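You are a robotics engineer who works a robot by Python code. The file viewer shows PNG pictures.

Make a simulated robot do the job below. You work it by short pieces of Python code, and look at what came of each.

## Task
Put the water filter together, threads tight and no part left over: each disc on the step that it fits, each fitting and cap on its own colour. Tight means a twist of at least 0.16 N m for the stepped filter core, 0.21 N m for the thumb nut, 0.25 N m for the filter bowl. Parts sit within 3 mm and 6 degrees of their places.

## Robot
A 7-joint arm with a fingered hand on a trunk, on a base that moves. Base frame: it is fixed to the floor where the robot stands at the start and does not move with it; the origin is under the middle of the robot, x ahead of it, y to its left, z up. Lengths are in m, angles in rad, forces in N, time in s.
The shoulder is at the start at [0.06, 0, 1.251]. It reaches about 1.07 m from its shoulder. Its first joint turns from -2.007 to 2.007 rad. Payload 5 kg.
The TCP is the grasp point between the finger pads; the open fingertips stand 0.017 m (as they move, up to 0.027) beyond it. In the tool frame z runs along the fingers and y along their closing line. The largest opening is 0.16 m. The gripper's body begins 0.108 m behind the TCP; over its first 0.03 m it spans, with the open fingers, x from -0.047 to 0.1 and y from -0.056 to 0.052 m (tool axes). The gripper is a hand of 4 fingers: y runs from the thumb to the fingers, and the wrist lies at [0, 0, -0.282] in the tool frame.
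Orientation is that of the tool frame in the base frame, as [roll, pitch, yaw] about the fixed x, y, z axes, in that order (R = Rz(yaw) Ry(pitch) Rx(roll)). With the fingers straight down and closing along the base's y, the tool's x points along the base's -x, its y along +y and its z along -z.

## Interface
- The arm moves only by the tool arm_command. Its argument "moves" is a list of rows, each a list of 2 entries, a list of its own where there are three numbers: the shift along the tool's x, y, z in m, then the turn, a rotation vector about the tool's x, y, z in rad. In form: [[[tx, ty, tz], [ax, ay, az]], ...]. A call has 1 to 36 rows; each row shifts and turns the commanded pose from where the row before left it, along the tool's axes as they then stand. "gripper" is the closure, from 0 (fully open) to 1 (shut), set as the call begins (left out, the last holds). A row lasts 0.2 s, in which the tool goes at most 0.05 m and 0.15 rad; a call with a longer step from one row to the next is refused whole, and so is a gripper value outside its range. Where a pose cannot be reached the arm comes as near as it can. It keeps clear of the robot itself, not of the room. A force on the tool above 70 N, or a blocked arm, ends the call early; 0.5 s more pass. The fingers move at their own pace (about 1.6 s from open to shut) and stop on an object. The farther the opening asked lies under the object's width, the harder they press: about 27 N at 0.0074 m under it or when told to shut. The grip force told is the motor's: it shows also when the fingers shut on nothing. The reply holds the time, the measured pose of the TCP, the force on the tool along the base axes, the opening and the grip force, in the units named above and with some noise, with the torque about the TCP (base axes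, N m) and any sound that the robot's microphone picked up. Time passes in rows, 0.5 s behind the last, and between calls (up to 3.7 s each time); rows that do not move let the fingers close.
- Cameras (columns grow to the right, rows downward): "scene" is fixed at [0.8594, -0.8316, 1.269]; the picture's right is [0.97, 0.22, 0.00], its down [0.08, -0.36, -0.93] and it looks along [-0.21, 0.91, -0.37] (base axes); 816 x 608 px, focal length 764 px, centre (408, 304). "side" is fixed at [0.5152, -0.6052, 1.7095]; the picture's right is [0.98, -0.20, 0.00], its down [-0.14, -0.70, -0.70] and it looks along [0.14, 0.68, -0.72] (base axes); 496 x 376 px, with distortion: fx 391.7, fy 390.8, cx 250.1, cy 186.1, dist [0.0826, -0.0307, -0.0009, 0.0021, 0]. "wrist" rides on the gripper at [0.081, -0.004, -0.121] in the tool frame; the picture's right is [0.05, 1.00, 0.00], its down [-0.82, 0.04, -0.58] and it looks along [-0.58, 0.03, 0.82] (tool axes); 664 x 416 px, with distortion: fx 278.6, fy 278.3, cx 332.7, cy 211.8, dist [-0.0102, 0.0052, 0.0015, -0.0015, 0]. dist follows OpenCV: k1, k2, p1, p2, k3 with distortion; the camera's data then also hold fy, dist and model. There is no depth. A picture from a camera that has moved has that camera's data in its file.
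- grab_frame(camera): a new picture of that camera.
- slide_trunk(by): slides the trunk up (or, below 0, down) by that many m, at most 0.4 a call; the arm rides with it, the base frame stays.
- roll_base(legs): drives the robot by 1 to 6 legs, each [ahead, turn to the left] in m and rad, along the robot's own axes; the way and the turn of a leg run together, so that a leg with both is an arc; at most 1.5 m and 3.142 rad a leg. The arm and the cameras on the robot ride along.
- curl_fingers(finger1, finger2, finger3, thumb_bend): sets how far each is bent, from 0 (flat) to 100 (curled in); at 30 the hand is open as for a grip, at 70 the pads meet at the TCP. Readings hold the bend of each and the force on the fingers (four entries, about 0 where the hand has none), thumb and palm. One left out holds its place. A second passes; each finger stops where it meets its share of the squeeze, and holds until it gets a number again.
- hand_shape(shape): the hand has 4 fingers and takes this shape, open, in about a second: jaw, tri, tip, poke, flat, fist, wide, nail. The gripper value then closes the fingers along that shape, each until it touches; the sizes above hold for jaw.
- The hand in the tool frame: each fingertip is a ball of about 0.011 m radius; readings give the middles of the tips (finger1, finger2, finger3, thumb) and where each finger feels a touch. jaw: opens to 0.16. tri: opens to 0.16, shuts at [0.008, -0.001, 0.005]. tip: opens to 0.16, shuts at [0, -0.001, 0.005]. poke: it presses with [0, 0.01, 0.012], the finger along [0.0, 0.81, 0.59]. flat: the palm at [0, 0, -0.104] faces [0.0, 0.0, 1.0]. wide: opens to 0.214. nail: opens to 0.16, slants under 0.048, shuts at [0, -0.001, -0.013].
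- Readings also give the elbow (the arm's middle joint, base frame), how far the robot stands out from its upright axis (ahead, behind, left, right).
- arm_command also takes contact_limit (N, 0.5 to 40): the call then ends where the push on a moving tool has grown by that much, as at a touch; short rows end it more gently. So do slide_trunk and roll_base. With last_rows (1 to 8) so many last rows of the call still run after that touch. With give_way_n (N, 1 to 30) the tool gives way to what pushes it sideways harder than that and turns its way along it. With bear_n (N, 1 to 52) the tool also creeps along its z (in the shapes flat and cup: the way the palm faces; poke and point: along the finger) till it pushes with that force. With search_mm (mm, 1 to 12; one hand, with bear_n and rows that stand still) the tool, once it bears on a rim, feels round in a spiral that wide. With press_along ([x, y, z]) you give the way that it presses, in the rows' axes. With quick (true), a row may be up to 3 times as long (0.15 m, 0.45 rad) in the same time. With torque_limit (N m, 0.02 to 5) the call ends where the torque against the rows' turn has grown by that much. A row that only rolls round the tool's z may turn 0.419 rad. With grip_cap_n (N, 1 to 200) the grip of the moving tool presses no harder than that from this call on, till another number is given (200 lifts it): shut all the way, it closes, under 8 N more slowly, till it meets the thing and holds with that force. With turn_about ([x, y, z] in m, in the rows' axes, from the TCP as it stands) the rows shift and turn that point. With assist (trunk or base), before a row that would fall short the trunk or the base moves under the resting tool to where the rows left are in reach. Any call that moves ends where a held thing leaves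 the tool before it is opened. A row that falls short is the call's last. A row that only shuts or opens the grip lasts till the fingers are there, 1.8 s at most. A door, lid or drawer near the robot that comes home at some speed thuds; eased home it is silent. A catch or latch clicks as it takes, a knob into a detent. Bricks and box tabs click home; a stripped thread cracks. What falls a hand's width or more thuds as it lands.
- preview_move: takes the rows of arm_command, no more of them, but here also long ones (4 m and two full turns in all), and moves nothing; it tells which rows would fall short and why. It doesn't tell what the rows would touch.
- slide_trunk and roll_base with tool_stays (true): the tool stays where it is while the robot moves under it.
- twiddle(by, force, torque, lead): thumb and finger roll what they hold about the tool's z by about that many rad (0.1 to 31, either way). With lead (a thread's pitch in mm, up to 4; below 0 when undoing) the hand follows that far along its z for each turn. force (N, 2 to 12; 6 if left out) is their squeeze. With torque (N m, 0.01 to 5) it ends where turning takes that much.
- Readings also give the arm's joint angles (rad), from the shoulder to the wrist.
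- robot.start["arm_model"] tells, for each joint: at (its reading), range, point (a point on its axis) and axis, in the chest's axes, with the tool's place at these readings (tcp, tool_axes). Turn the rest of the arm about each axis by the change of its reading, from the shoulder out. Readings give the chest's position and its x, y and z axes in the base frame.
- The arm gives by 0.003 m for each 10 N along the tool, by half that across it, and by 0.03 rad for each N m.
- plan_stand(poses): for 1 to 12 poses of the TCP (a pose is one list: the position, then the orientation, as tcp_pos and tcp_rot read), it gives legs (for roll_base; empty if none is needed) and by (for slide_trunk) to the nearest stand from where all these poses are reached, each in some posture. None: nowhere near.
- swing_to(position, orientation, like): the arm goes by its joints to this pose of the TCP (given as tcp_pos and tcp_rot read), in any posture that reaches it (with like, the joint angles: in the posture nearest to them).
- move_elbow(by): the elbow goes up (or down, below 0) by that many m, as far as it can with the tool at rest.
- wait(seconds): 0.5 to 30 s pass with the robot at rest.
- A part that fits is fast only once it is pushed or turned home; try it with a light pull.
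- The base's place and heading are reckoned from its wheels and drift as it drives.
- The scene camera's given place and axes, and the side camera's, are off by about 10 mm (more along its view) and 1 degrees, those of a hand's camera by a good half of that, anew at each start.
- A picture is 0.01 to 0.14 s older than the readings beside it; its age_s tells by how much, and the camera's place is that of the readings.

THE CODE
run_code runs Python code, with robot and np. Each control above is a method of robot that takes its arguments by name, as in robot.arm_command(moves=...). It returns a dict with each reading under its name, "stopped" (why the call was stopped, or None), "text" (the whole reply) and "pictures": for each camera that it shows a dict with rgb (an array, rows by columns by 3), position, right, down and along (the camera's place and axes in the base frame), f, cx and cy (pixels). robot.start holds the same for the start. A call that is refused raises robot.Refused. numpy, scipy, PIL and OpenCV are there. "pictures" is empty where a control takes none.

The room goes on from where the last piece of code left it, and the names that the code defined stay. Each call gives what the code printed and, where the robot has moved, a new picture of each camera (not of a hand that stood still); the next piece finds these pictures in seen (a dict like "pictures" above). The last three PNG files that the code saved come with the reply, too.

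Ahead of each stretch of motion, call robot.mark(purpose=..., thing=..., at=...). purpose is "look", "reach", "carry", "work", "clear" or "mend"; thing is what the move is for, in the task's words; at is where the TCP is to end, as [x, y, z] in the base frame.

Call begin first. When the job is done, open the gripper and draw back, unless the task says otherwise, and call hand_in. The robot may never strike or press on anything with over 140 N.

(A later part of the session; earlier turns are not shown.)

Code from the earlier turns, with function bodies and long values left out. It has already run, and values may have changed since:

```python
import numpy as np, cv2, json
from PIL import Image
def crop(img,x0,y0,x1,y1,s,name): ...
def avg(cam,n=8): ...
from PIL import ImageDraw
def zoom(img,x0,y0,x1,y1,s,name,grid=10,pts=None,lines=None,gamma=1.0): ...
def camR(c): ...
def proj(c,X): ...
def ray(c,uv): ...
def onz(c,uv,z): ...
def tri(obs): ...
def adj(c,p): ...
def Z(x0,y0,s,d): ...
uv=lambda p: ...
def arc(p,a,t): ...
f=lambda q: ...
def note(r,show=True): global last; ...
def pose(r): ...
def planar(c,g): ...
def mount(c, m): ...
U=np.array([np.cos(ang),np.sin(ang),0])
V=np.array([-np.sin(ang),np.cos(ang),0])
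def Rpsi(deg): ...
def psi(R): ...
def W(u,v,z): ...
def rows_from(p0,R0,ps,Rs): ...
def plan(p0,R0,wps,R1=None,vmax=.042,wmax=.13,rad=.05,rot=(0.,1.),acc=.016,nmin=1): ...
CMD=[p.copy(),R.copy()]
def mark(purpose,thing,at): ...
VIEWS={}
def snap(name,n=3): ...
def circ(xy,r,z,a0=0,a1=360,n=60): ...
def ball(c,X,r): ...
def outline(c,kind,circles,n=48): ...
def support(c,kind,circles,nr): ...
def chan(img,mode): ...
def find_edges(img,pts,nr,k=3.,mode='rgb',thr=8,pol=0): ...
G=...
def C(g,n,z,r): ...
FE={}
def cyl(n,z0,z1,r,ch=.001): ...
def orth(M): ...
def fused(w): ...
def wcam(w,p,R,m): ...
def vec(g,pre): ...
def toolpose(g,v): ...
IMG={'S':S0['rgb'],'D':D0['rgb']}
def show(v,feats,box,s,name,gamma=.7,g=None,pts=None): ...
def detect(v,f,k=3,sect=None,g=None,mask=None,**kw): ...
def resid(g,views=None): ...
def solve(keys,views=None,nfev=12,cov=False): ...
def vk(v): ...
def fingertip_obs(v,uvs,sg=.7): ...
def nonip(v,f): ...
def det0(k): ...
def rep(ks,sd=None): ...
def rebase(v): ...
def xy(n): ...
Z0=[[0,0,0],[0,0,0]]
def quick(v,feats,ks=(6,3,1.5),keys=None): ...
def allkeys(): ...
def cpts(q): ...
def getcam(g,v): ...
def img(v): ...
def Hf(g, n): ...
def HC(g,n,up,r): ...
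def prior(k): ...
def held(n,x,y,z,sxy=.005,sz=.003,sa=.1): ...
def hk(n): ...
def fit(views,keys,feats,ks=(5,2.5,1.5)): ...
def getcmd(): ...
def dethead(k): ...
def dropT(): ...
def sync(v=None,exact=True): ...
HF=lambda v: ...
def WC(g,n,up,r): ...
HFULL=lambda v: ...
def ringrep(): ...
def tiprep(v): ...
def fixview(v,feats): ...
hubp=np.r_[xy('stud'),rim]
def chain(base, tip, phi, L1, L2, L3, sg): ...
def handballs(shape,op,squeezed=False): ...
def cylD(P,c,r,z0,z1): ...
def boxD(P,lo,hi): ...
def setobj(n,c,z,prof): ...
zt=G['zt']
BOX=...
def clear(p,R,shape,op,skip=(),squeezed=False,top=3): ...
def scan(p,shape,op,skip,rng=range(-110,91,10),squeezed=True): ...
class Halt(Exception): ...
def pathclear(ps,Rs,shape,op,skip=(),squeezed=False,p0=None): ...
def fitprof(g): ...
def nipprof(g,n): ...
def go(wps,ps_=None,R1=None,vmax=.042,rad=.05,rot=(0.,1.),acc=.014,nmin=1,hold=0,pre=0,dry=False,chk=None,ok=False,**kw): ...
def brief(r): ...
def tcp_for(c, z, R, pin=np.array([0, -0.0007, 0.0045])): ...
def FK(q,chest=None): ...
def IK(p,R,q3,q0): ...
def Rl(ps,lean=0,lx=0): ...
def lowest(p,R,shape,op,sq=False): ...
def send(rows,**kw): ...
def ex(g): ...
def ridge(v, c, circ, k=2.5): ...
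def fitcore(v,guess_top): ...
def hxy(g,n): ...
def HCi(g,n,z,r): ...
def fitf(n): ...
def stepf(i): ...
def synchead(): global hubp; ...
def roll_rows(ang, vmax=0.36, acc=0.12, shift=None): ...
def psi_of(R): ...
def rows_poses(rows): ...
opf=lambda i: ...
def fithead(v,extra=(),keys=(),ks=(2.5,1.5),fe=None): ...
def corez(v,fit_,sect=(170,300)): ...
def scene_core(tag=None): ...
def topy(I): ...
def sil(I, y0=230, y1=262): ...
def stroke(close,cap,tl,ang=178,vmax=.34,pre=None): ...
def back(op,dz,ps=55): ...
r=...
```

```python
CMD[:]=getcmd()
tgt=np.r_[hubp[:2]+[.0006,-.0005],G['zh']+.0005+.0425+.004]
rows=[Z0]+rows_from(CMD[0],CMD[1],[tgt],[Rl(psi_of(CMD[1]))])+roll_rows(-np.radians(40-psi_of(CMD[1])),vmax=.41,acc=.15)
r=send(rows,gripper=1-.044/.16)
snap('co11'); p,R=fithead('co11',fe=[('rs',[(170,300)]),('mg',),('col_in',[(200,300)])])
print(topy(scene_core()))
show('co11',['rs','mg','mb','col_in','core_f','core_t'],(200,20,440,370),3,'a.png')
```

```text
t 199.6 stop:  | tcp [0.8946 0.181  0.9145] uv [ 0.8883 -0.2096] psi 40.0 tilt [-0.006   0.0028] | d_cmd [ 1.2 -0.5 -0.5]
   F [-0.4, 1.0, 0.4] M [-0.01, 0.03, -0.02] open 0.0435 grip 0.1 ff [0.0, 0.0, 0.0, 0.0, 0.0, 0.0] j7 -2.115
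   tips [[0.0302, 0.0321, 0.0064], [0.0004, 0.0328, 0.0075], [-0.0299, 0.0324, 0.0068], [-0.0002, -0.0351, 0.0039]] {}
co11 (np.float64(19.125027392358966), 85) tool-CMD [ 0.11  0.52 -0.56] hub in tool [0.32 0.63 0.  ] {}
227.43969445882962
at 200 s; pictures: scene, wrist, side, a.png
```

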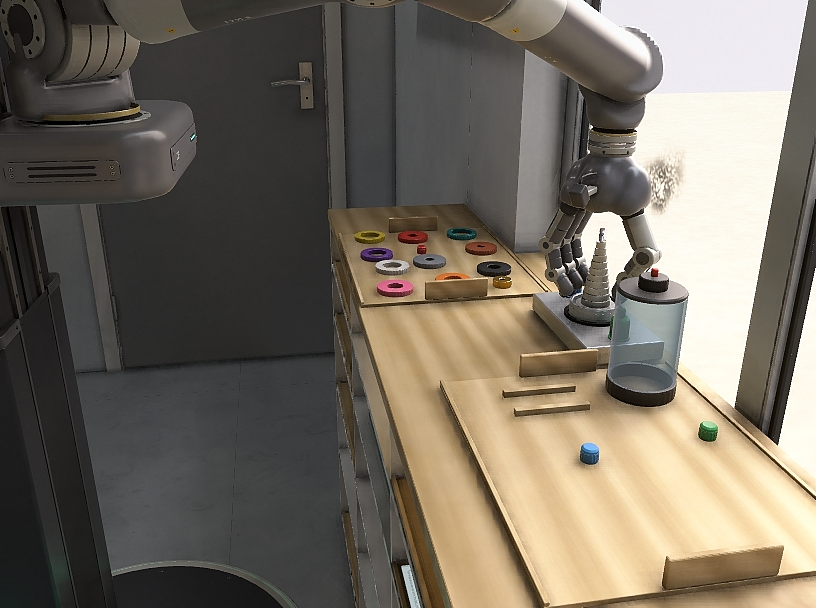

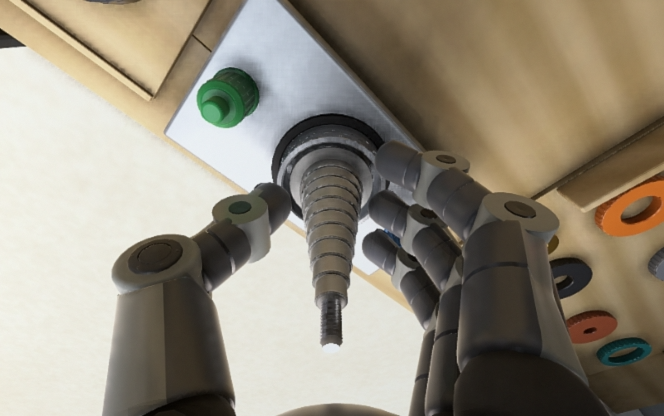

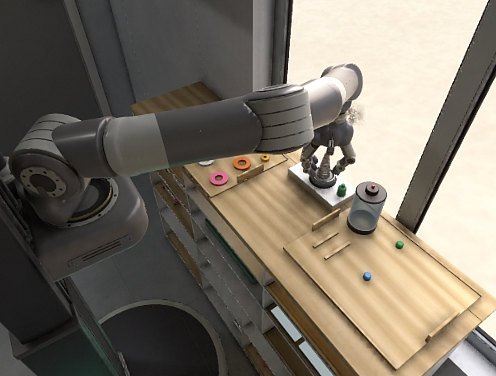

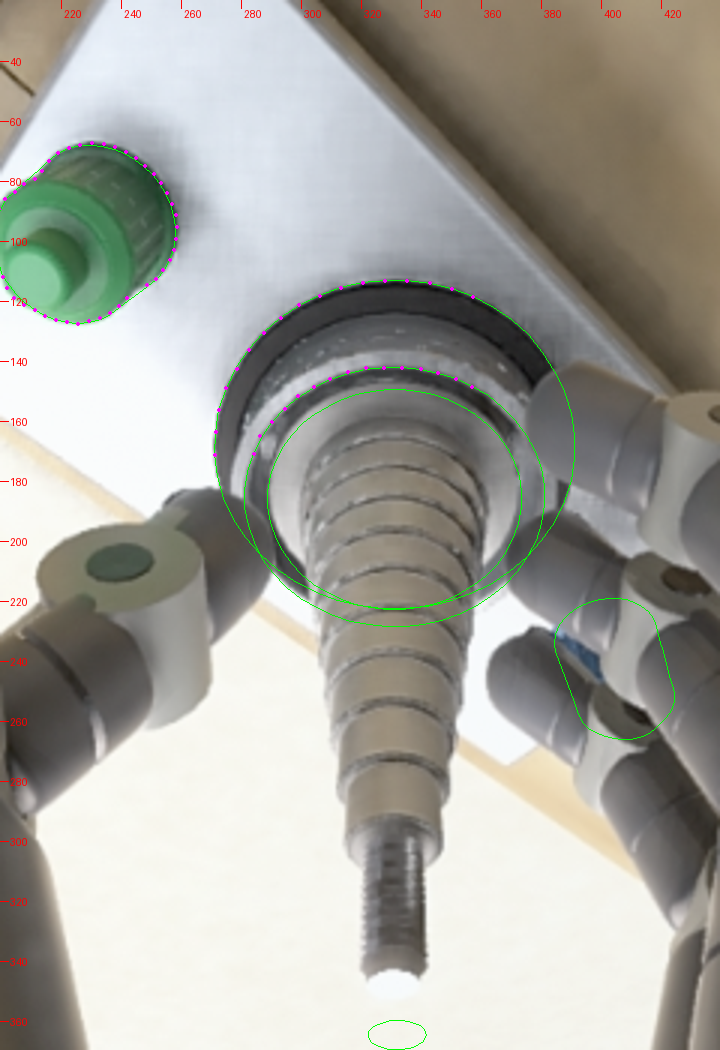

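```python
G['core_z']=0.; synchead()
r=send([Z0]+[[[0,0,0],[0,0,.06]]]*14,gripper=1-.017/.16,grip_cap_n=33,torque_limit=.21)
print(r['text'][-200:])
```

```text
hub uv 0.8870917605909643 -0.20789011788318598 ang -0.004433097206063583 core_z 0.0
t 201.7 stop: stopped in row 5: the torque grew by the amount asked; the commanded pose is now the measu | tcp [0.8953 0.1799 0.9139] uv [ 0.8885 -0.2109] psi 32.2 tilt [-0.0094  0.0049] | d_cmd [ 1.9 -1.6 -1.1]
   F [3.4, -1.1, 1.9] M [0.09, 0.2, 0.08] open 0.0237 grip 27.1 ff [0.1, 16.4, 0.1, 0.1, 18.3, 0.0] j7 -1.995
   tips [[0.0296, 0.0108, 0.0019], [0.0004, 0.0286, 0.0067], [-0.0304, 0.0104, 0.0023], [-0.0004, -0.0217, 0.0031]] {'touch': [None, [0.0008, 0.0221, 0.0095], None, [-0.0013, -0.0133, 0.0028]]}
95, 1.2549]
chest axes: [[0.9345, 0.3558, -0.0003], [-0.3558, 0.9345, 0.0003], [0.0004, -0.0002, 1.0]]
stopped in row 5: the torque grew by the amount asked; the commanded pose is now the measured one
at 202 s; pictures: scene, wrist, side
```

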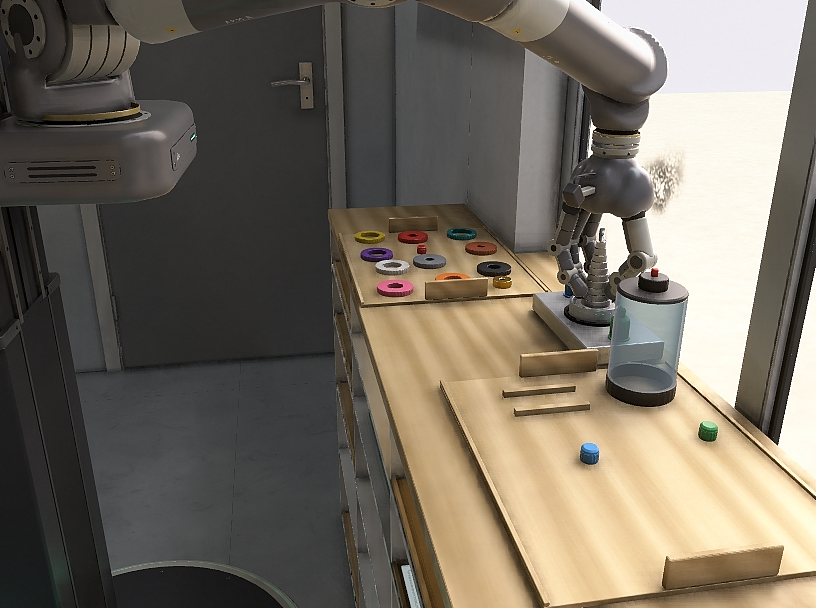

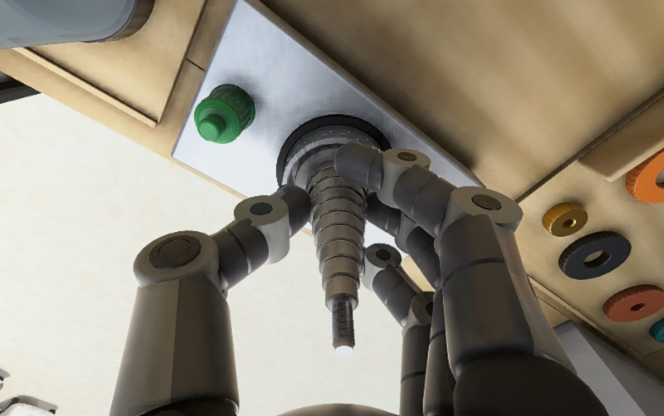

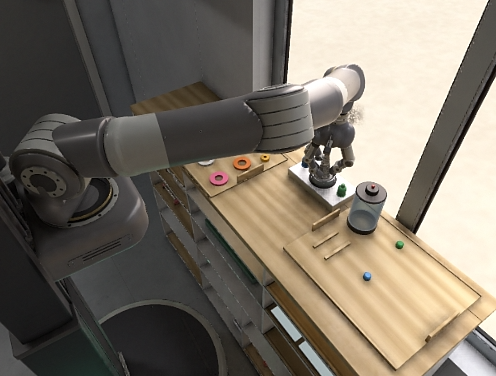

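```python
r=send([[[0,0,0],[0,0,.025]]]*4,torque_limit=.19)
```

```text
t 203.4 stop:  | tcp [0.8949 0.18   0.915 ] uv [ 0.8882 -0.2106] psi 26.8 tilt [-0.0044  0.0035] | d_cmd [-0.4  0.1  1.1]
   F [0.6, -0.4, 4.5] M [0.08, 0.15, 0.24] open 0.0221 grip 20.1 ff [0.0, 13.6, 0.1, 0.0, 13.9, 0.0] j7 -1.888
   tips [[0.0304, 0.0129, 0.0035], [-0.0002, 0.0282, 0.007], [-0.0303, 0.0116, 0.0033], [0.0003, -0.023, 0.0037]] {'touch': [None, [0.0004, 0.0209, 0.0087], None, [-0.0007, -0.0144, 0.0043]]}
at 203 s; pictures: scene, wrist, side
```

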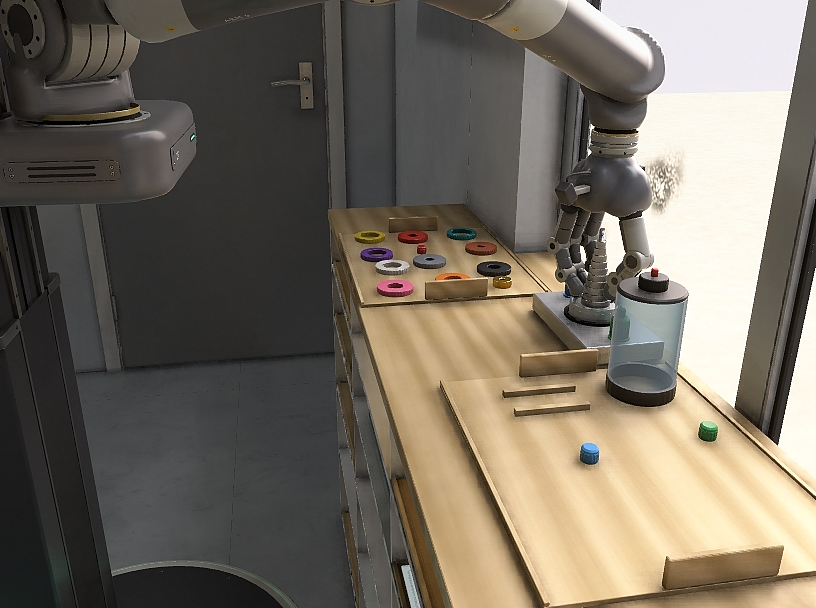

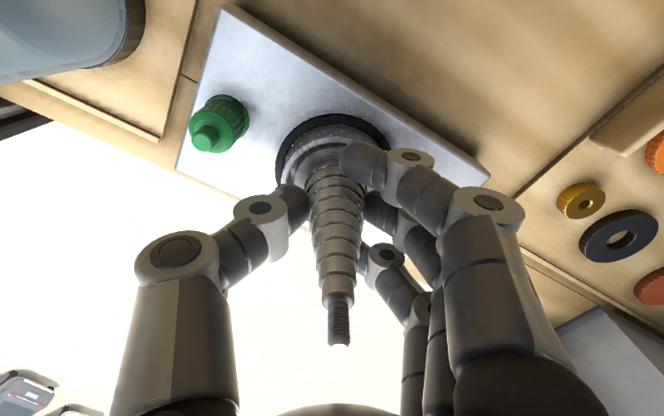

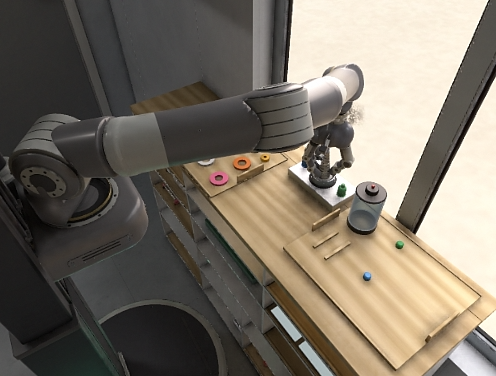

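```python
DISCS=['teal','yellow','purple','white','orange','pink','black','red','gray','brown']
print(FE['teal'][0],FE['teal'][2],FE['teal'][1](G),{k:round(G[k],4) for k in G if k.startswith(('disc','nut','rcap'))})
def handmask(v,grow=1.25):
    rd=VIEWS[v]['read']; c=getcam(G,'T'+v); tips=np.array(rd['fingertips']); H,Wd=img(v).shape[:2]; M=np.zeros((H,Wd),np.uint8); S=[]
    for i,t in enumerate(tips):
        if i<3:
            nail=t[2]<-.005 and t[1]<.05
            ph=np.radians(68 if nail else np.interp(t[1],[.011,.0376,.091,.124],[49,38,-10,-42])); ch=chain(np.array([.027,-.107]),t[1:],ph,.062,.044,.029,1); r=[.014,.014,.013,.011]
        else:
            nail=t[2]<-.005
            ph=np.radians(90 if nail else np.interp(-t[1],[.013,.0467,.093],[43,30,0])); ch=chain(np.array([-.037,-.107]),t[1:],ph,.068,.040,.032,-1); r=[.018,.018,.016,.012]
        for j in range(3):
            for s in np.linspace(0,1,9):
                q=ch[j]*(1-s)+ch[j+1]*s; rr=(r[j]*(1-s)+r[j+1]*s); rr=rr*grow if (j<2 or s<.5) else rr*(1+(grow-1)*.5); S.append((t[0],q[0],q[1],rr))
    S.append((0,0,-.15,.05))
    D=np.array([[np.cos(a)*np.cos(b),np.sin(a)*np.cos(b),np.sin(b)] for a in np.linspace(0,6.28,14) for b in np.linspace(-1.5,1.5,7)])
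    cp=np.array([.081,-.004,-.121]); ax=np.array([-.58,.03,.82])
    for x,y,z,r in S:
        P=np.array([x,y,z])+D*r; P=P[(P-cp)@ax>.02]
        if len(P)>3: cv2.fillConvexPoly(M,cv2.convexHull(np.clip(proj(c,P),-2000,2000).astype(np.int32)),1)
    return M
def hm(v,grow=1.25):
    M=VIEWS[v].get('M%g'%grow)
    if M is None: M=VIEWS[v]['M%g'%grow]=handmask(v,grow)
    return lambda e:M[np.clip(e[:,1].round().astype(int),0,M.shape[0]-1),np.clip(e[:,0].round().astype(int),0,M.shape[1]-1)]==0
I=Image.new('RGB',(1328,1248))
for i,v in enumerate(['co2','co7','co8','co5','co11','bf3']):
    im=img(v).copy(); M=handmask(v); cs,_=cv2.findContours(M,cv2.RETR_LIST,cv2.CHAIN_APPROX_NONE); im=np.ascontiguousarray(im); cv2.drawContours(im,cs,-1,(255,0,255),1)
    c=getcam(G,v)
    for n in DISCS:
        try:
            p_,_n=outline(c,'hull',FE[n][1](G)); cv2.polylines(im,[p_.round().astype(np.int32)],True,(0,255,0),1)
        except Exception as e: pass
    I.paste(Image.fromarray(im),(664*(i%2),416*(i//2)))
I.save('a.png')
```

```text
hull {'mode': 'rgb'} [(np.float64(0.6335479692054631), np.float64(0.5882104449653599), np.float64(0.8465726108364731), np.float64(0.028876032427438778)), (np.float64(0.6335479692054631), np.float64(0.5882104449653599), np.float64(0.8543148812806279), np.float64(0.028876032427438778)), (np.float64(0.6335479692054631), np.float64(0.5882104449653599), np.float64(0.8548148812806279), np.float64(0.028376032427438778))] {'disc_r': np.float64(0.0289), 'disc_h': np.float64(0.0082), 'nut_r': np.float64(0.015), 'nut_h': np.float64(0.0111), 'rcap_r': np.float64(0.008), 'rcap_h': np.float64(0.0137), 'nut_x': np.float64(0.7462), 'nut_y': np.float64(0.3288), 'rcap_x': np.float64(0.5817), 'rcap_y': np.float64(0.4622)}
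at 203 s; pictures: a.png
```

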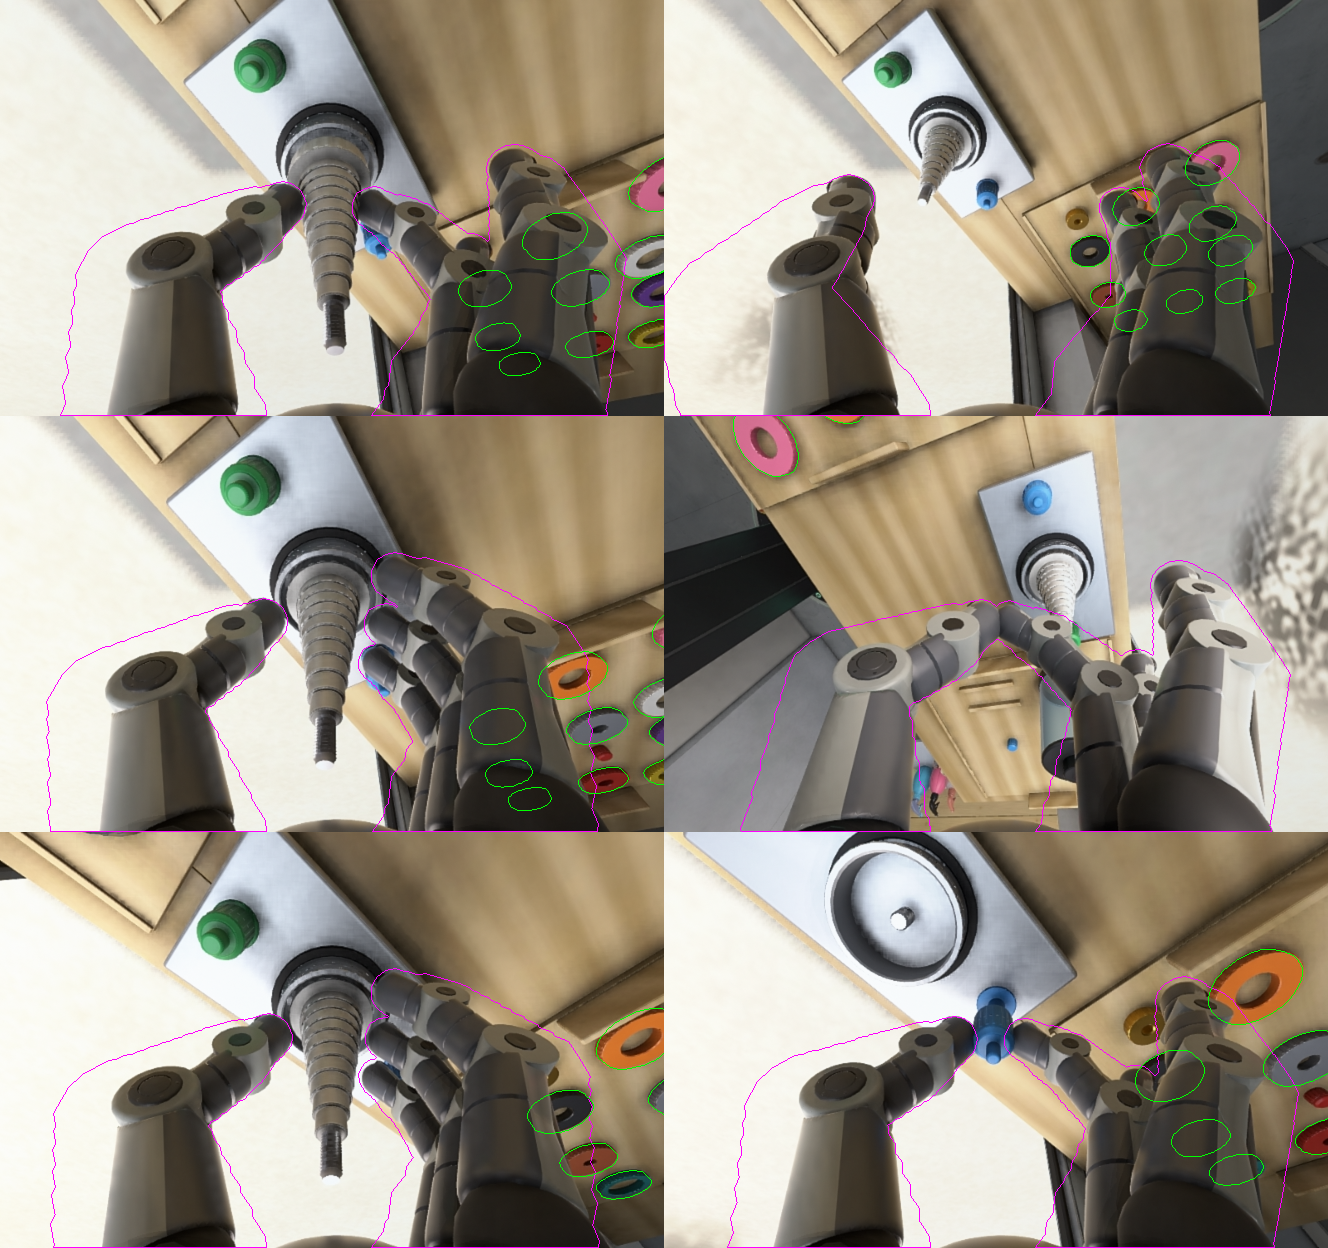

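```python
S=avg('scene',10)[0]['rgb']; D=avg('side',10)[0]['rgb']; IMG['S_d0']=S; IMG['D_d0']=D
def topview(v,n,half=.036,px=220,z=None):
    c=getcam(G,v); t=np.linspace(-half,half,px); X,Y=np.meshgrid(t,t)
    P=np.r_[xy(n),zt+G['disc_h'] if z is None else z]+X[...,None]*(-V)+Y[...,None]*(-U); q=proj(c,P.reshape(-1,3)).reshape(px,px,2).astype(np.float32)
    return cv2.remap(img(v),q[...,0],q[...,1],cv2.INTER_CUBIC)
I=Image.new('RGB',(1100,880))
for j,v in enumerate(('S_d0','D_d0')):
    for i,n in enumerate(DISCS):
        im=Image.fromarray((255*(topview(v,n)/255)**.7).astype(np.uint8)); d=ImageDraw.Draw(im); r=(.0205-.0015*i)/.072*220; d.ellipse([110-r,110-r,110+r,110+r],outline=(0,255,0)); d.text((4,4),n,fill=(0,0,0))
        I.paste(im,(220*(i%5),220*(i//5)+440*j))
I.save('a.png')
```

```text
at 203 s; pictures: a.png
```

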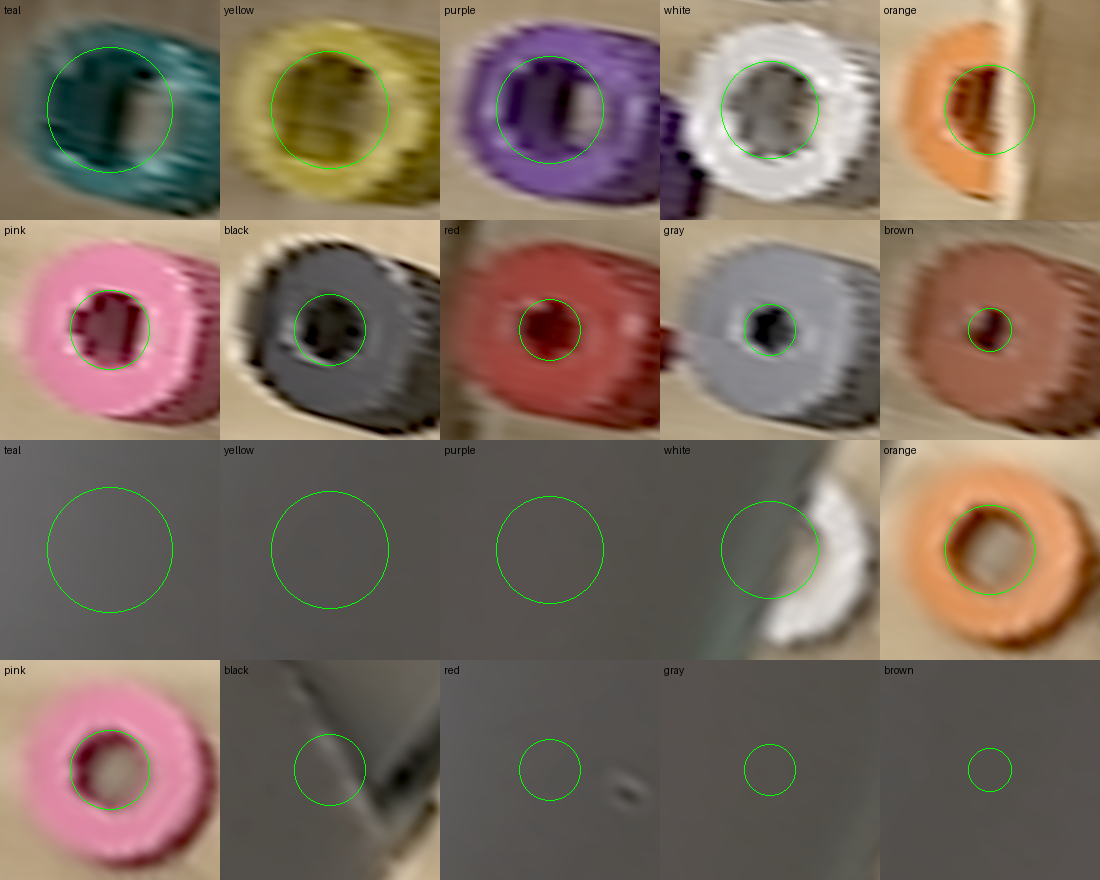

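```python
def ortho(v,u0,u1,v0,v1,z,s=2000,gamma=.6):
    c=getcam(G,v); us=np.arange(u1,u0,-1/s); vs=np.arange(v1,v0,-1/s); UU,VV=np.meshgrid(us,vs,indexing='ij')
    P=UU[...,None]*U+VV[...,None]*V+np.array([0,0,z]); q=proj(c,P.reshape(-1,3)).reshape(*UU.shape,2).astype(np.float32)
    im=Image.fromarray((255*(cv2.remap(img(v),q[...,0],q[...,1],cv2.INTER_CUBIC)/255)**gamma).astype(np.uint8)); d=ImageDraw.Draw(im)
    for a in np.arange(np.ceil(u0*50)/50,u1,.02): d.line([0,(u1-a)*s,8,(u1-a)*s],fill=(255,0,0)); d.text((10,(u1-a)*s-5),'%.2f'%a,fill=(255,0,0))
    for a in np.arange(np.ceil(v0*50)/50,v1,.02): d.line([(v1-a)*s,0,(v1-a)*s,8],fill=(255,0,0)); d.text(((v1-a)*s-10,10),'%.2f'%a,fill=(255,0,0))
    return im
print(IMG.keys())
A=ortho('S_d0',.58,.94,-.08,.38,zt,1700); B=ortho('co11',.58,.94,-.08,.38,zt,1700)
I=Image.new('RGB',(A.width*2,A.height)); I.paste(A,(0,0)); I.paste(B,(A.width,0)); I.save('a.png')
zoom(IMG['S_d0'],325,170,580,310,5,'b.png',gamma=.6)
```

```text
dict_keys(['S', 'D', 'S_p0', 'S_p3', 'D_p3', 'S_m1', 'S_m2', 'S_m7', 'S_m9', 'S_m11', 'S_m13', 'S_t0', 'S_gf3', 'S_bf3', 'S_gc3', 'S_co0', 'S_co2', 'S_co3', 'S_co4', 'D_co4', 'S_co5', 'S_co9', 'S_co10', 'S_d0', 'D_d0'])
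at 203 s; pictures: a.png, b.png
```

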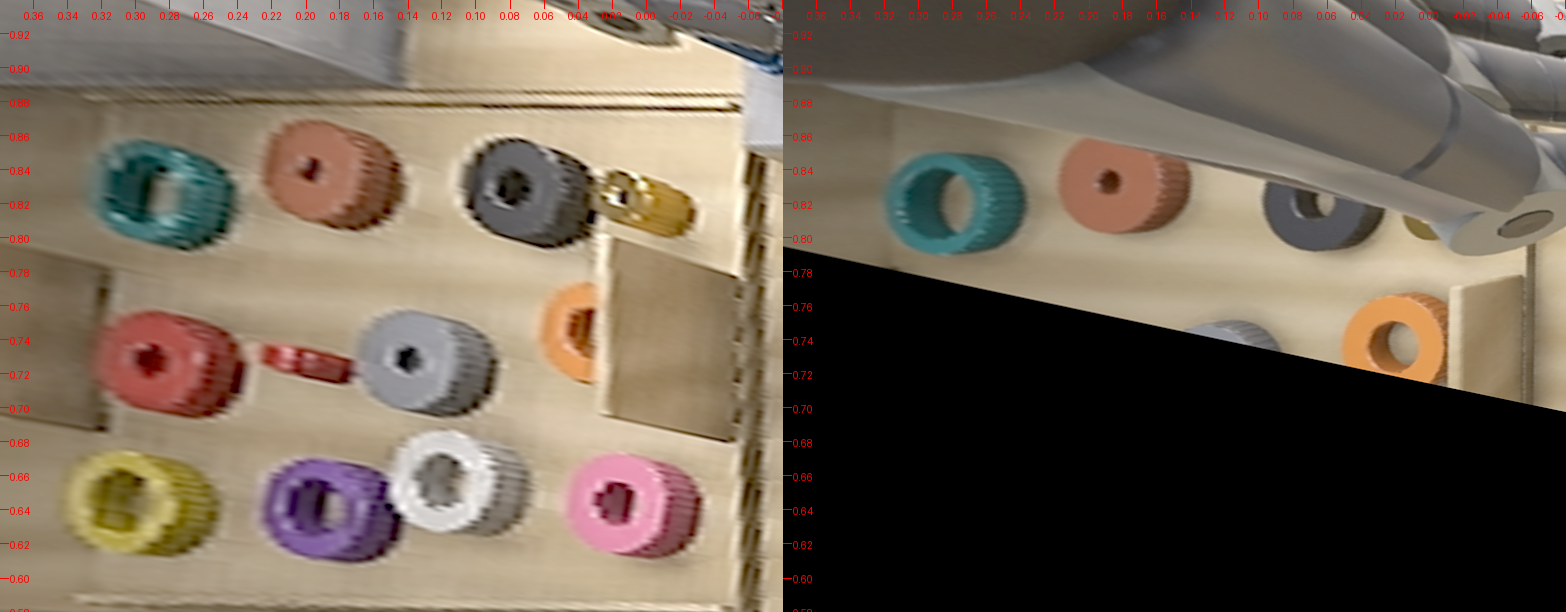

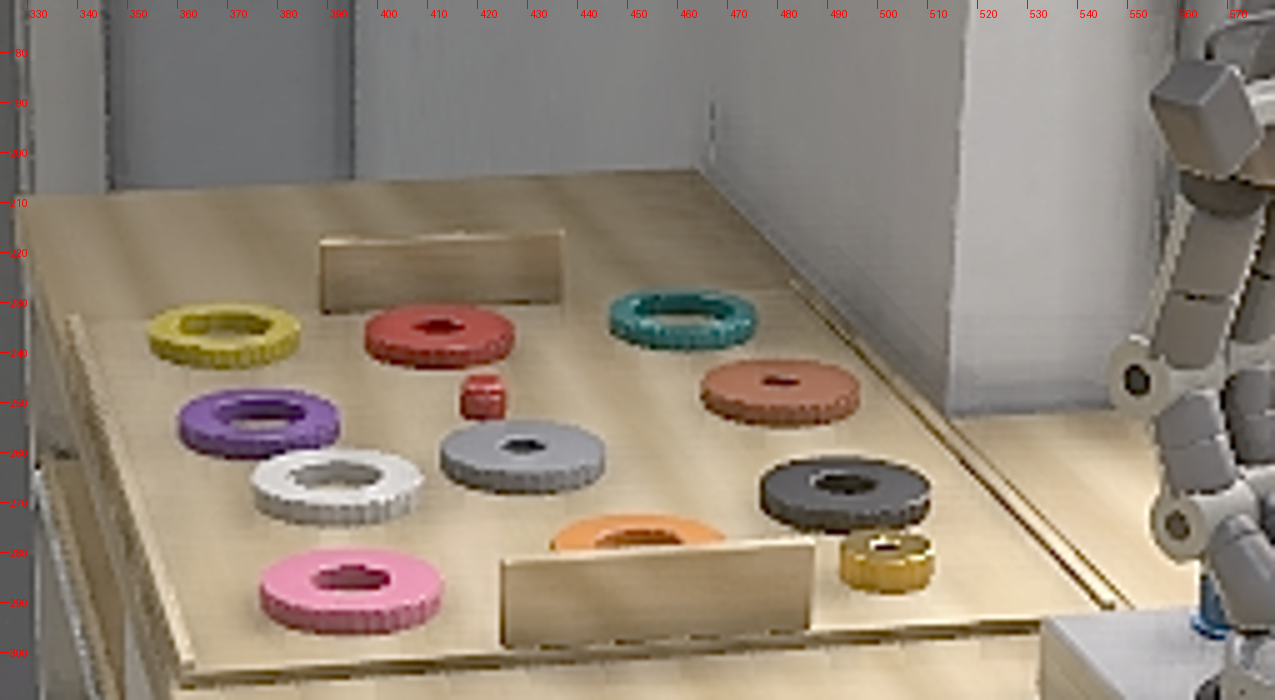

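```python
BOX['rimF']=((.581,-.055,0),(.589,.33,zt+.005)); BOX['rimB']=((.874,-.055,0),(.882,.33,zt+.005)); BOX['wall']=((.890,.14,0),(2,2,3)); BOX['h1']=((.683,.312,0),(.79,.327,zt+.032))
PD=np.array([0,-.001,.0195])   # tool point that stands on the disc's underside
done=[]
for n in DISCS:
    done.append(n); out=[]
    for ps in range(-140,91,5):
        R=Rl(ps); p_=tcp_for(xy(n),zt,R,PD); c_=clear(p_,R,'jaw',.067,done,False,1)[0]; out.append((ps,c_))
    print(n,' '.join('%d:%d%s'%(a,c_[0],c_[1][0]) for a,c_ in out if c_[0]>2))
for k in(0,1,3,9):
    print('step',k,' '.join('%d:%d%s'%(ps,*clear(tcp_for(hubp[:2],G['zh']+.018+.009*k+(.003 if k==0 else 0),Rl(ps),PD),Rl(ps),'jaw',.068,['core','collar','plate'],False,1)[0][:2]) for ps in range(-60,61,15)))
```

```text
teal 
yellow 5:4h 10:6r 15:3r
purple -50:4r -45:6r -40:9r -35:12r -30:10w -25:7w -20:3w
white -5:4g 0:8g 5:13g 10:17r 15:14r 20:11r 25:9r 30:7r 35:5r 40:4r 45:3r 50:2r 55:2r 60:2r 65:2r 70:3g
orange -60:4n -55:5h -50:2h 50:3h 55:6h 60:6p 65:5p 70:5p 75:6n 80:7n 85:8n 90:9h
pink -60:2r -55:4r -50:6r -45:9r -40:12r -35:15r -30:18r -25:21r -20:25r -15:24r -10:19r -5:15r 0:11r 5:8r 10:5r 15:2r
black 15:4n 20:7n 25:11n 30:15n 35:15r 40:12r 45:9r 50:7r 55:4r 60:2r
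red -125:3h -120:7h -115:12h -110:17h -105:19h -100:15h -95:10h -90:5h 85:3h 90:7h
gray -140:17r -135:21r -130:25r -125:29r -120:33r -115:33b -110:30b -105:28b -100:26b -95:25b -90:25b -85:26b -80:27b -75:23r -70:18r -65:14r -60:9r -55:4r 60:6r 65:11r 70:16r 75:20r 80:25r 85:30r 90:34r
brown 
step 0 -60:4pane -45:5bfit -30:2bfit -15:8bfit 0:8gfit 15:8bfit 30:2bfit 45:5bfit 60:4pane
step 1 -60:4pane -45:8bfit -30:5bfit -15:11bfit 0:11gfit 15:11bfit 30:5bfit 45:8bfit 60:4pane
step 3 -60:4pane -45:9pane -30:15bfit -15:21bfit 0:20gfit 15:21bfit 30:15bfit 45:16pane 60:4pane
step 9 -60:4pane -45:9pane -30:19pane -15:25pane 0:31pane 15:32pane 30:30pane 45:16pane 60:4pane
at 203 s; pictures: none, as the robot has not moved
```

```python
for n,done in(('teal',['teal']),('brown',DISCS)):
    for sh in('jaw','tip'):
        for ps in range(-40,51,10):
            print(n,sh,ps,[clear(tcp_for(xy(n),zt,Rl(ps,le),PD),Rl(ps,le),sh,.065,done,False,2) for le in(0,4)])
```

```text
teal jaw -40 [[(-12.4, 'wall', 'f3'), (-2.4, 'rimB', 'f3')], [(-8.0, 'wall', 'f3'), (-0.3, 'rimB', 'f3')]]
teal jaw -30 [[(-5.4, 'wall', 'f3'), (-1.5, 'rimB', 'f3')], [(-0.4, 'wall', 'f3'), (0.8, 'rimB', 'f3')]]
teal jaw -20 [[(-1.1, 'wall', 'box'), (1.5, 'rimB', 'f3')], [(3.6, 'rimB', 'f3'), (6.6, 'h1', 'f1')]]
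teal jaw -10 [[(-1.4, 'h1', 'f1'), (1.9, 'wall', 'box')], [(-2.5, 'h1', 'f1'), (8.4, 'rimB', 'f3')]]
teal jaw 0 [[(-10.6, 'h1', 'f1'), (6.6, 'wall', 'box')], [(-12.6, 'h1', 'f1'), (13.2, 'brown', 'th')]]
teal jaw 10 [[(-15.6, 'h1', 'f1'), (6.7, 'wall', 'wrist')], [(-16.4, 'h1', 'f1'), (12.3, 'brown', 'th')]]
teal jaw 20 [[(-10.8, 'h1', 'f1'), (6.9, 'wall', 'wrist')], [(-12.6, 'h1', 'f1'), (13.8, 'brown', 'th')]]
teal jaw 30 [[(-9.0, 'h1', 'f2'), (4.9, 'wall', 'body')], [(-10.4, 'h1', 'f2'), (12.7, 'wall', 'th')]]
teal jaw 40 [[(-11.6, 'h1', 'f2'), (-3.2, 'wall', 'th')], [(-10.5, 'h1', 'f2'), (0.9, 'wall', 'th')]]
teal jaw 50 [[(-12.7, 'wall', 'th'), (-6.4, 'h1', 'f2')], [(-9.3, 'wall', 'th'), (-5.9, 'h1', 'f3')]]
teal tip -40 [[(-45.8, 'wall', 'f3'), (14.3, 'rimB', 'f2')], [(-44.0, 'wall', 'f3'), (15.1, 'rimB', 'f2')]]
teal tip -30 [[(-30.9, 'wall', 'f3'), (20.4, 'rimB', 'f2')], [(-28.9, 'wall', 'f3'), (21.3, 'rimB', 'f2')]]
teal tip -20 [[(-13.4, 'wall', 'f3'), (20.5, 'brown', 'th')], [(-11.2, 'wall', 'f3'), (21.6, 'brown', 'th')]]
teal tip -10 [[(1.9, 'wall', 'box'), (15.6, 'brown', 'th')], [(8.6, 'wall', 'f3'), (16.4, 'brown', 'th')]]
teal tip 0 [[(6.6, 'wall', 'box'), (12.9, 'brown', 'th')], [(13.2, 'brown', 'th'), (16.9, 'h1', 'f2')]]
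teal tip 10 [[(6.7, 'wall', 'wrist'), (9.3, 'h1', 'f2')], [(6.8, 'h1', 'f2'), (12.3, 'brown', 'th')]]
teal tip 20 [[(-0.4, 'h1', 'f2'), (6.9, 'wall', 'wrist')], [(-2.6, 'h1', 'f2'), (13.8, 'brown', 'th')]]
teal tip 30 [[(-9.0, 'h1', 'f2'), (4.9, 'wall', 'body')], [(-10.4, 'h1', 'f2'), (12.7, 'wall', 'th')]]
teal tip 40 [[(-11.6, 'h1', 'f2'), (-3.2, 'wall', 'th')], [(-10.5, 'h1', 'f2'), (0.9, 'wall', 'th')]]
teal tip 50 [[(-12.7, 'wall', 'th'), (-10.5, 'h1', 'f1')], [(-12.7, 'h1', 'f1'), (-9.3, 'wall', 'th')]]
brown jaw -40 [[(-23.9, 'wall', 'f3'), (-2.1, 'rimB', 'f3')], [(-19.5, 'wall', 'f3'), (-0.3, 'rimB', 'f3')]]
brown jaw -30 [[(-16.9, 'wall', 'f3'), (-2.5, 'rimB', 'f3')], [(-12.0, 'wall', 'f3'), (-0.4, 'rimB', 'f3')]]
brown jaw -20 [[(-12.7, 'wall', 'box'), (-2.5, 'rimB', 'f3')], [(-2.7, 'wall', 'f3'), (-0.4, 'rimB', 'f3')]]
brown jaw -10 [[(-9.7, 'wall', 'box'), (-1.7, 'rimB', 'f3')], [(0.6, 'rimB', 'f3'), (1.1, 'wall', 'box')]]
brown jaw 0 [[(-5.0, 'wall', 'box'), (2.9, 'rimB', 'f3')], [(5.0, 'rimB', 'f3'), (5.9, 'wall', 'box')]]
brown jaw 10 [[(-4.8, 'wall', 'wrist'), (10.0, 'rimB', 'f3')], [(11.7, 'wall', 'body'), (11.8, 'rimB', 'f3')]]
brown jaw 20 [[(-4.7, 'wall', 'wrist'), (15.8, 'rimB', 'th')], [(6.7, 'wall', 'body'), (16.8, 'rimB', 'th')]]
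brown jaw 30 [[(-6.7, 'wall', 'body'), (9.1, 'rimB', 'th')], [(2.4, 'wall', 'body'), (9.4, 'rimB', 'th')]]
brown jaw 40 [[(-9.0, 'wall', 'body'), (2.6, 'rimB', 'th')], [(-1.0, 'wall', 'body'), (2.8, 'rimB', 'th')]]
brown jaw 50 [[(-10.1, 'wall', 'body'), (-2.8, 'rimB', 'th')], [(-3.4, 'wall', 'body'), (-2.6, 'rimB', 'th')]]
brown tip -40 [[(-57.3, 'wall', 'f3'), (4.0, 'rimB', 'f2')], [(-55.5, 'wall', 'f3'), (4.6, 'rimB', 'f2')]]
brown tip -30 [[(-42.5, 'wall', 'f3'), (9.6, 'rimB', 'f2')], [(-40.5, 'wall', 'f3'), (10.3, 'rimB', 'f2')]]
brown tip -20 [[(-24.9, 'wall', 'f3'), (16.1, 'rimB', 'f2')], [(-22.7, 'wall', 'f3'), (17.0, 'rimB', 'f2')]]
brown tip -10 [[(-9.7, 'wall', 'box'), (16.6, 'rimB', 'f3')], [(-2.9, 'wall', 'f3'), (18.5, 'rimB', 'f3')]]
brown tip 0 [[(-5.0, 'wall', 'box'), (8.9, 'h1', 'f1')], [(5.9, 'wall', 'box'), (7.5, 'h1', 'f1')]]
brown tip 10 [[(-4.8, 'wall', 'wrist'), (11.1, 'h1', 'f1')], [(11.5, 'h1', 'f1'), (11.7, 'wall', 'body')]]
brown tip 20 [[(-4.7, 'wall', 'wrist'), (15.8, 'rimB', 'th')], [(6.7, 'wall', 'body'), (16.8, 'rimB', 'th')]]
brown tip 30 [[(-6.7, 'wall', 'body'), (7.0, 'h1', 'f3')], [(2.4, 'wall', 'body'), (7.7, 'h1', 'f3')]]
brown tip 40 [[(-9.0, 'wall', 'body'), (2.6, 'rimB', 'th')], [(-1.0, 'wall', 'body'), (2.8, 'rimB', 'th')]]
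brown tip 50 [[(-10.1, 'wall', 'body'), (-2.8, 'rimB', 'th')], [(-3.4, 'wall', 'body'), (-2.6, 'rimB', 'th')]]
at 203 s; pictures: none, as the robot has not moved
```

```python
_hb=handballs
def handballs(shape,op,squeezed=False):
    if shape!='asym': return _hb(shape,op,squeezed)
    yf,yt=op; Bf,nf=_hb('tip',2*(yf-.011),squeezed); Bt,nt=_hb('tip',2*(-yt-.013),squeezed)
    B=[b for b,n in zip(Bf,nf) if n!='th']+[b for b,n in zip(Bt,nt) if n=='th']
    return np.array(B),[n for n in nf if n!='th']+[n for n in nt if n=='th']
YC=-.022; PD=np.array([0,YC,.0182]); AOP=(.021,-.066)
Rd=Rl(0,3); pd=tcp_for(xy('teal'),zt,Rd,PD)
print(clear(pd,Rd,'asym',AOP,['teal'],False,4),lowest(pd,Rd,'asym',AOP))
for k in(0,1): print(clear(tcp_for(hubp[:2],G['zh']+.018+.009*k+(.003 if k==0 else 0),Rd,PD),Rd,'asym',AOP,['plate'],False,5))
CMD[:]=getcmd()
wp=[np.r_[CMD[0][:2],1.04],W(.79,-.02,1.03),np.r_[pd[:2]-.012*U[:2],.975],pd+[0,0,.05]]
go(wp,R1=Rd,rot=(.2,.6),rad=.045,dry=True,chk=('jaw',.046,[],False))
```

```text
[(14.2, 'brown', 'th'), (14.6, 'wall', 'box'), (17.8, 'h1', 'f2'), (42.1, 'rimB', 'th')] {'th': 0.3, 'f1': 18.6, 'f2': 0.0, 'f3': 21.7}
[(2.5, 'collar', 'f2'), (5.0, 'bfit', 'f2'), (6.5, 'core', 'th'), (10.7, 'gfit', 'th'), (23.6, 'gport', 'th')]
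[(7.5, 'collar', 'f2'), (9.4, 'bfit', 'f2'), (11.1, 'core', 'th'), (12.1, 'gfit', 'th'), (29.0, 'gport', 'th')]
19 rows; clearance [(2.8, 'core', 'f2', 1), (10.7, 'collar', 'f2', 1), (14.6, 'wall', 'box', 19), (17.6, 'h1', 'f1', 19)]
every row is in reach
at 203 s; pictures: scene, wrist, side
```

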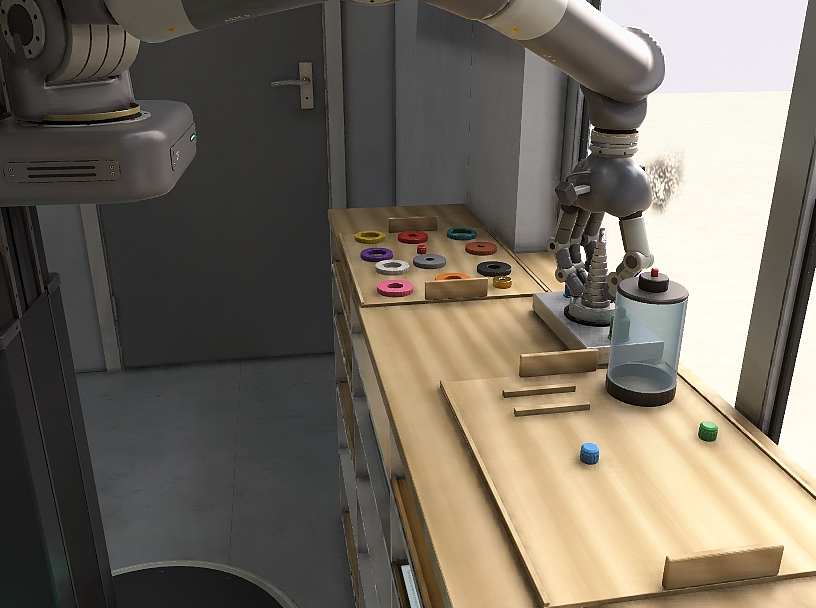

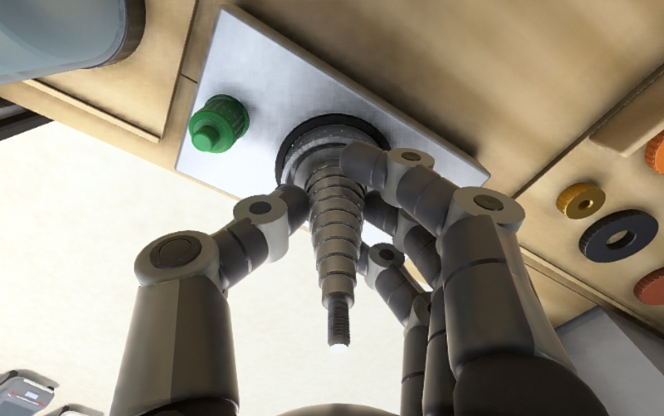

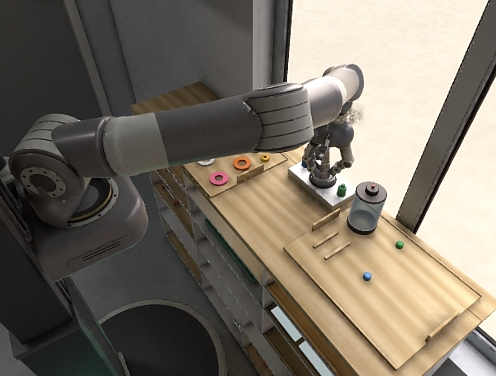

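```python
mark('clear','stepped filter core',np.r_[CMD[0][:2],1.04])
send([Z0],gripper=1-.052/.16,grip_cap_n=9)
mark('reach','teal disc',pd)
r=go(wp,R1=Rd,rot=(.2,.6),rad=.045,chk=('jaw',.052,[],False))
def curl(**kw):
    r=note(robot.curl_fingers(**kw),False); brief(r); print('   bend',r['bend']); return r
r=curl(finger1=0,finger2=65,finger3=0,thumb_bend=43.5)
snap('teal0')
```

```text
t 205.1 stop:  | tcp [0.8959 0.1794 0.9146] uv [ 0.8889 -0.2116] psi 26.4 tilt [-0.0042  0.0021] | d_cmd [ 0.6 -0.6 -0.2]
   F [0.7, -0.8, -0.1] M [0.0, -0.01, 0.0] open 0.0528 grip 0.1 ff [0.0, 0.0, 0.0, 0.0, 0.0, 0.0] j7 -1.883
   tips [[0.0299, 0.0358, 0.0065], [0.0003, 0.037, 0.0063], [-0.0303, 0.0377, 0.007], [-0.0002, -0.039, 0.0043]] {'mean force': [0.19, -0.41, 1.01]}
19 rows; clearance [(5.8, 'core', 'f2', 1), (10.8, 'collar', 'f2', 1), (14.6, 'wall', 'box', 19), (16.9, 'bfit', 'f3', 1)]
every row is in reach
t 209.4 stop:  | tcp [0.622  0.6075 0.9168] uv [0.819  0.2918] psi 0.1 tilt [0.046  0.0173] | d_cmd [-1.5 -0.3  2.2]
   F [-0.1, 0.0, 0.4] M [-0.03, 0.02, 0.0] open 0.053 grip 0.1 ff [0.0, 0.0, 0.1, 0.0, 0.0, 0.1] j7 -0.852
   tips [[0.0299, 0.0358, 0.0065], [0.0003, 0.037, 0.0063], [-0.0303, 0.0377, 0.007], [-0.0002, -0.039, 0.0043]] {}
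t 210.6 stop:  | tcp [0.6221 0.6075 0.9168] uv [0.8191 0.2918] psi 0.1 tilt [0.0478 0.0181] | d_cmd [-1.4 -0.3  2.2]
   F [0.2, -0.7, 0.3] M [0.02, -0.01, 0.02] open 0.1073 grip 0.1 ff [0.0, 0.0, 0.0, 0.1, 0.0, 0.0] j7 -0.85
   tips [[0.0303, 0.0541, 0.0064], [0.001, 0.0264, 0.0068], [-0.0298, 0.0552, 0.008], [-0.0002, -0.064, 0.0036]] {'mean force': [-0.17, 0.15, -0.04]}
   bend [48.0, 62.0, 48.0, 46.0]
at 211 s; pictures: scene, wrist, side
```

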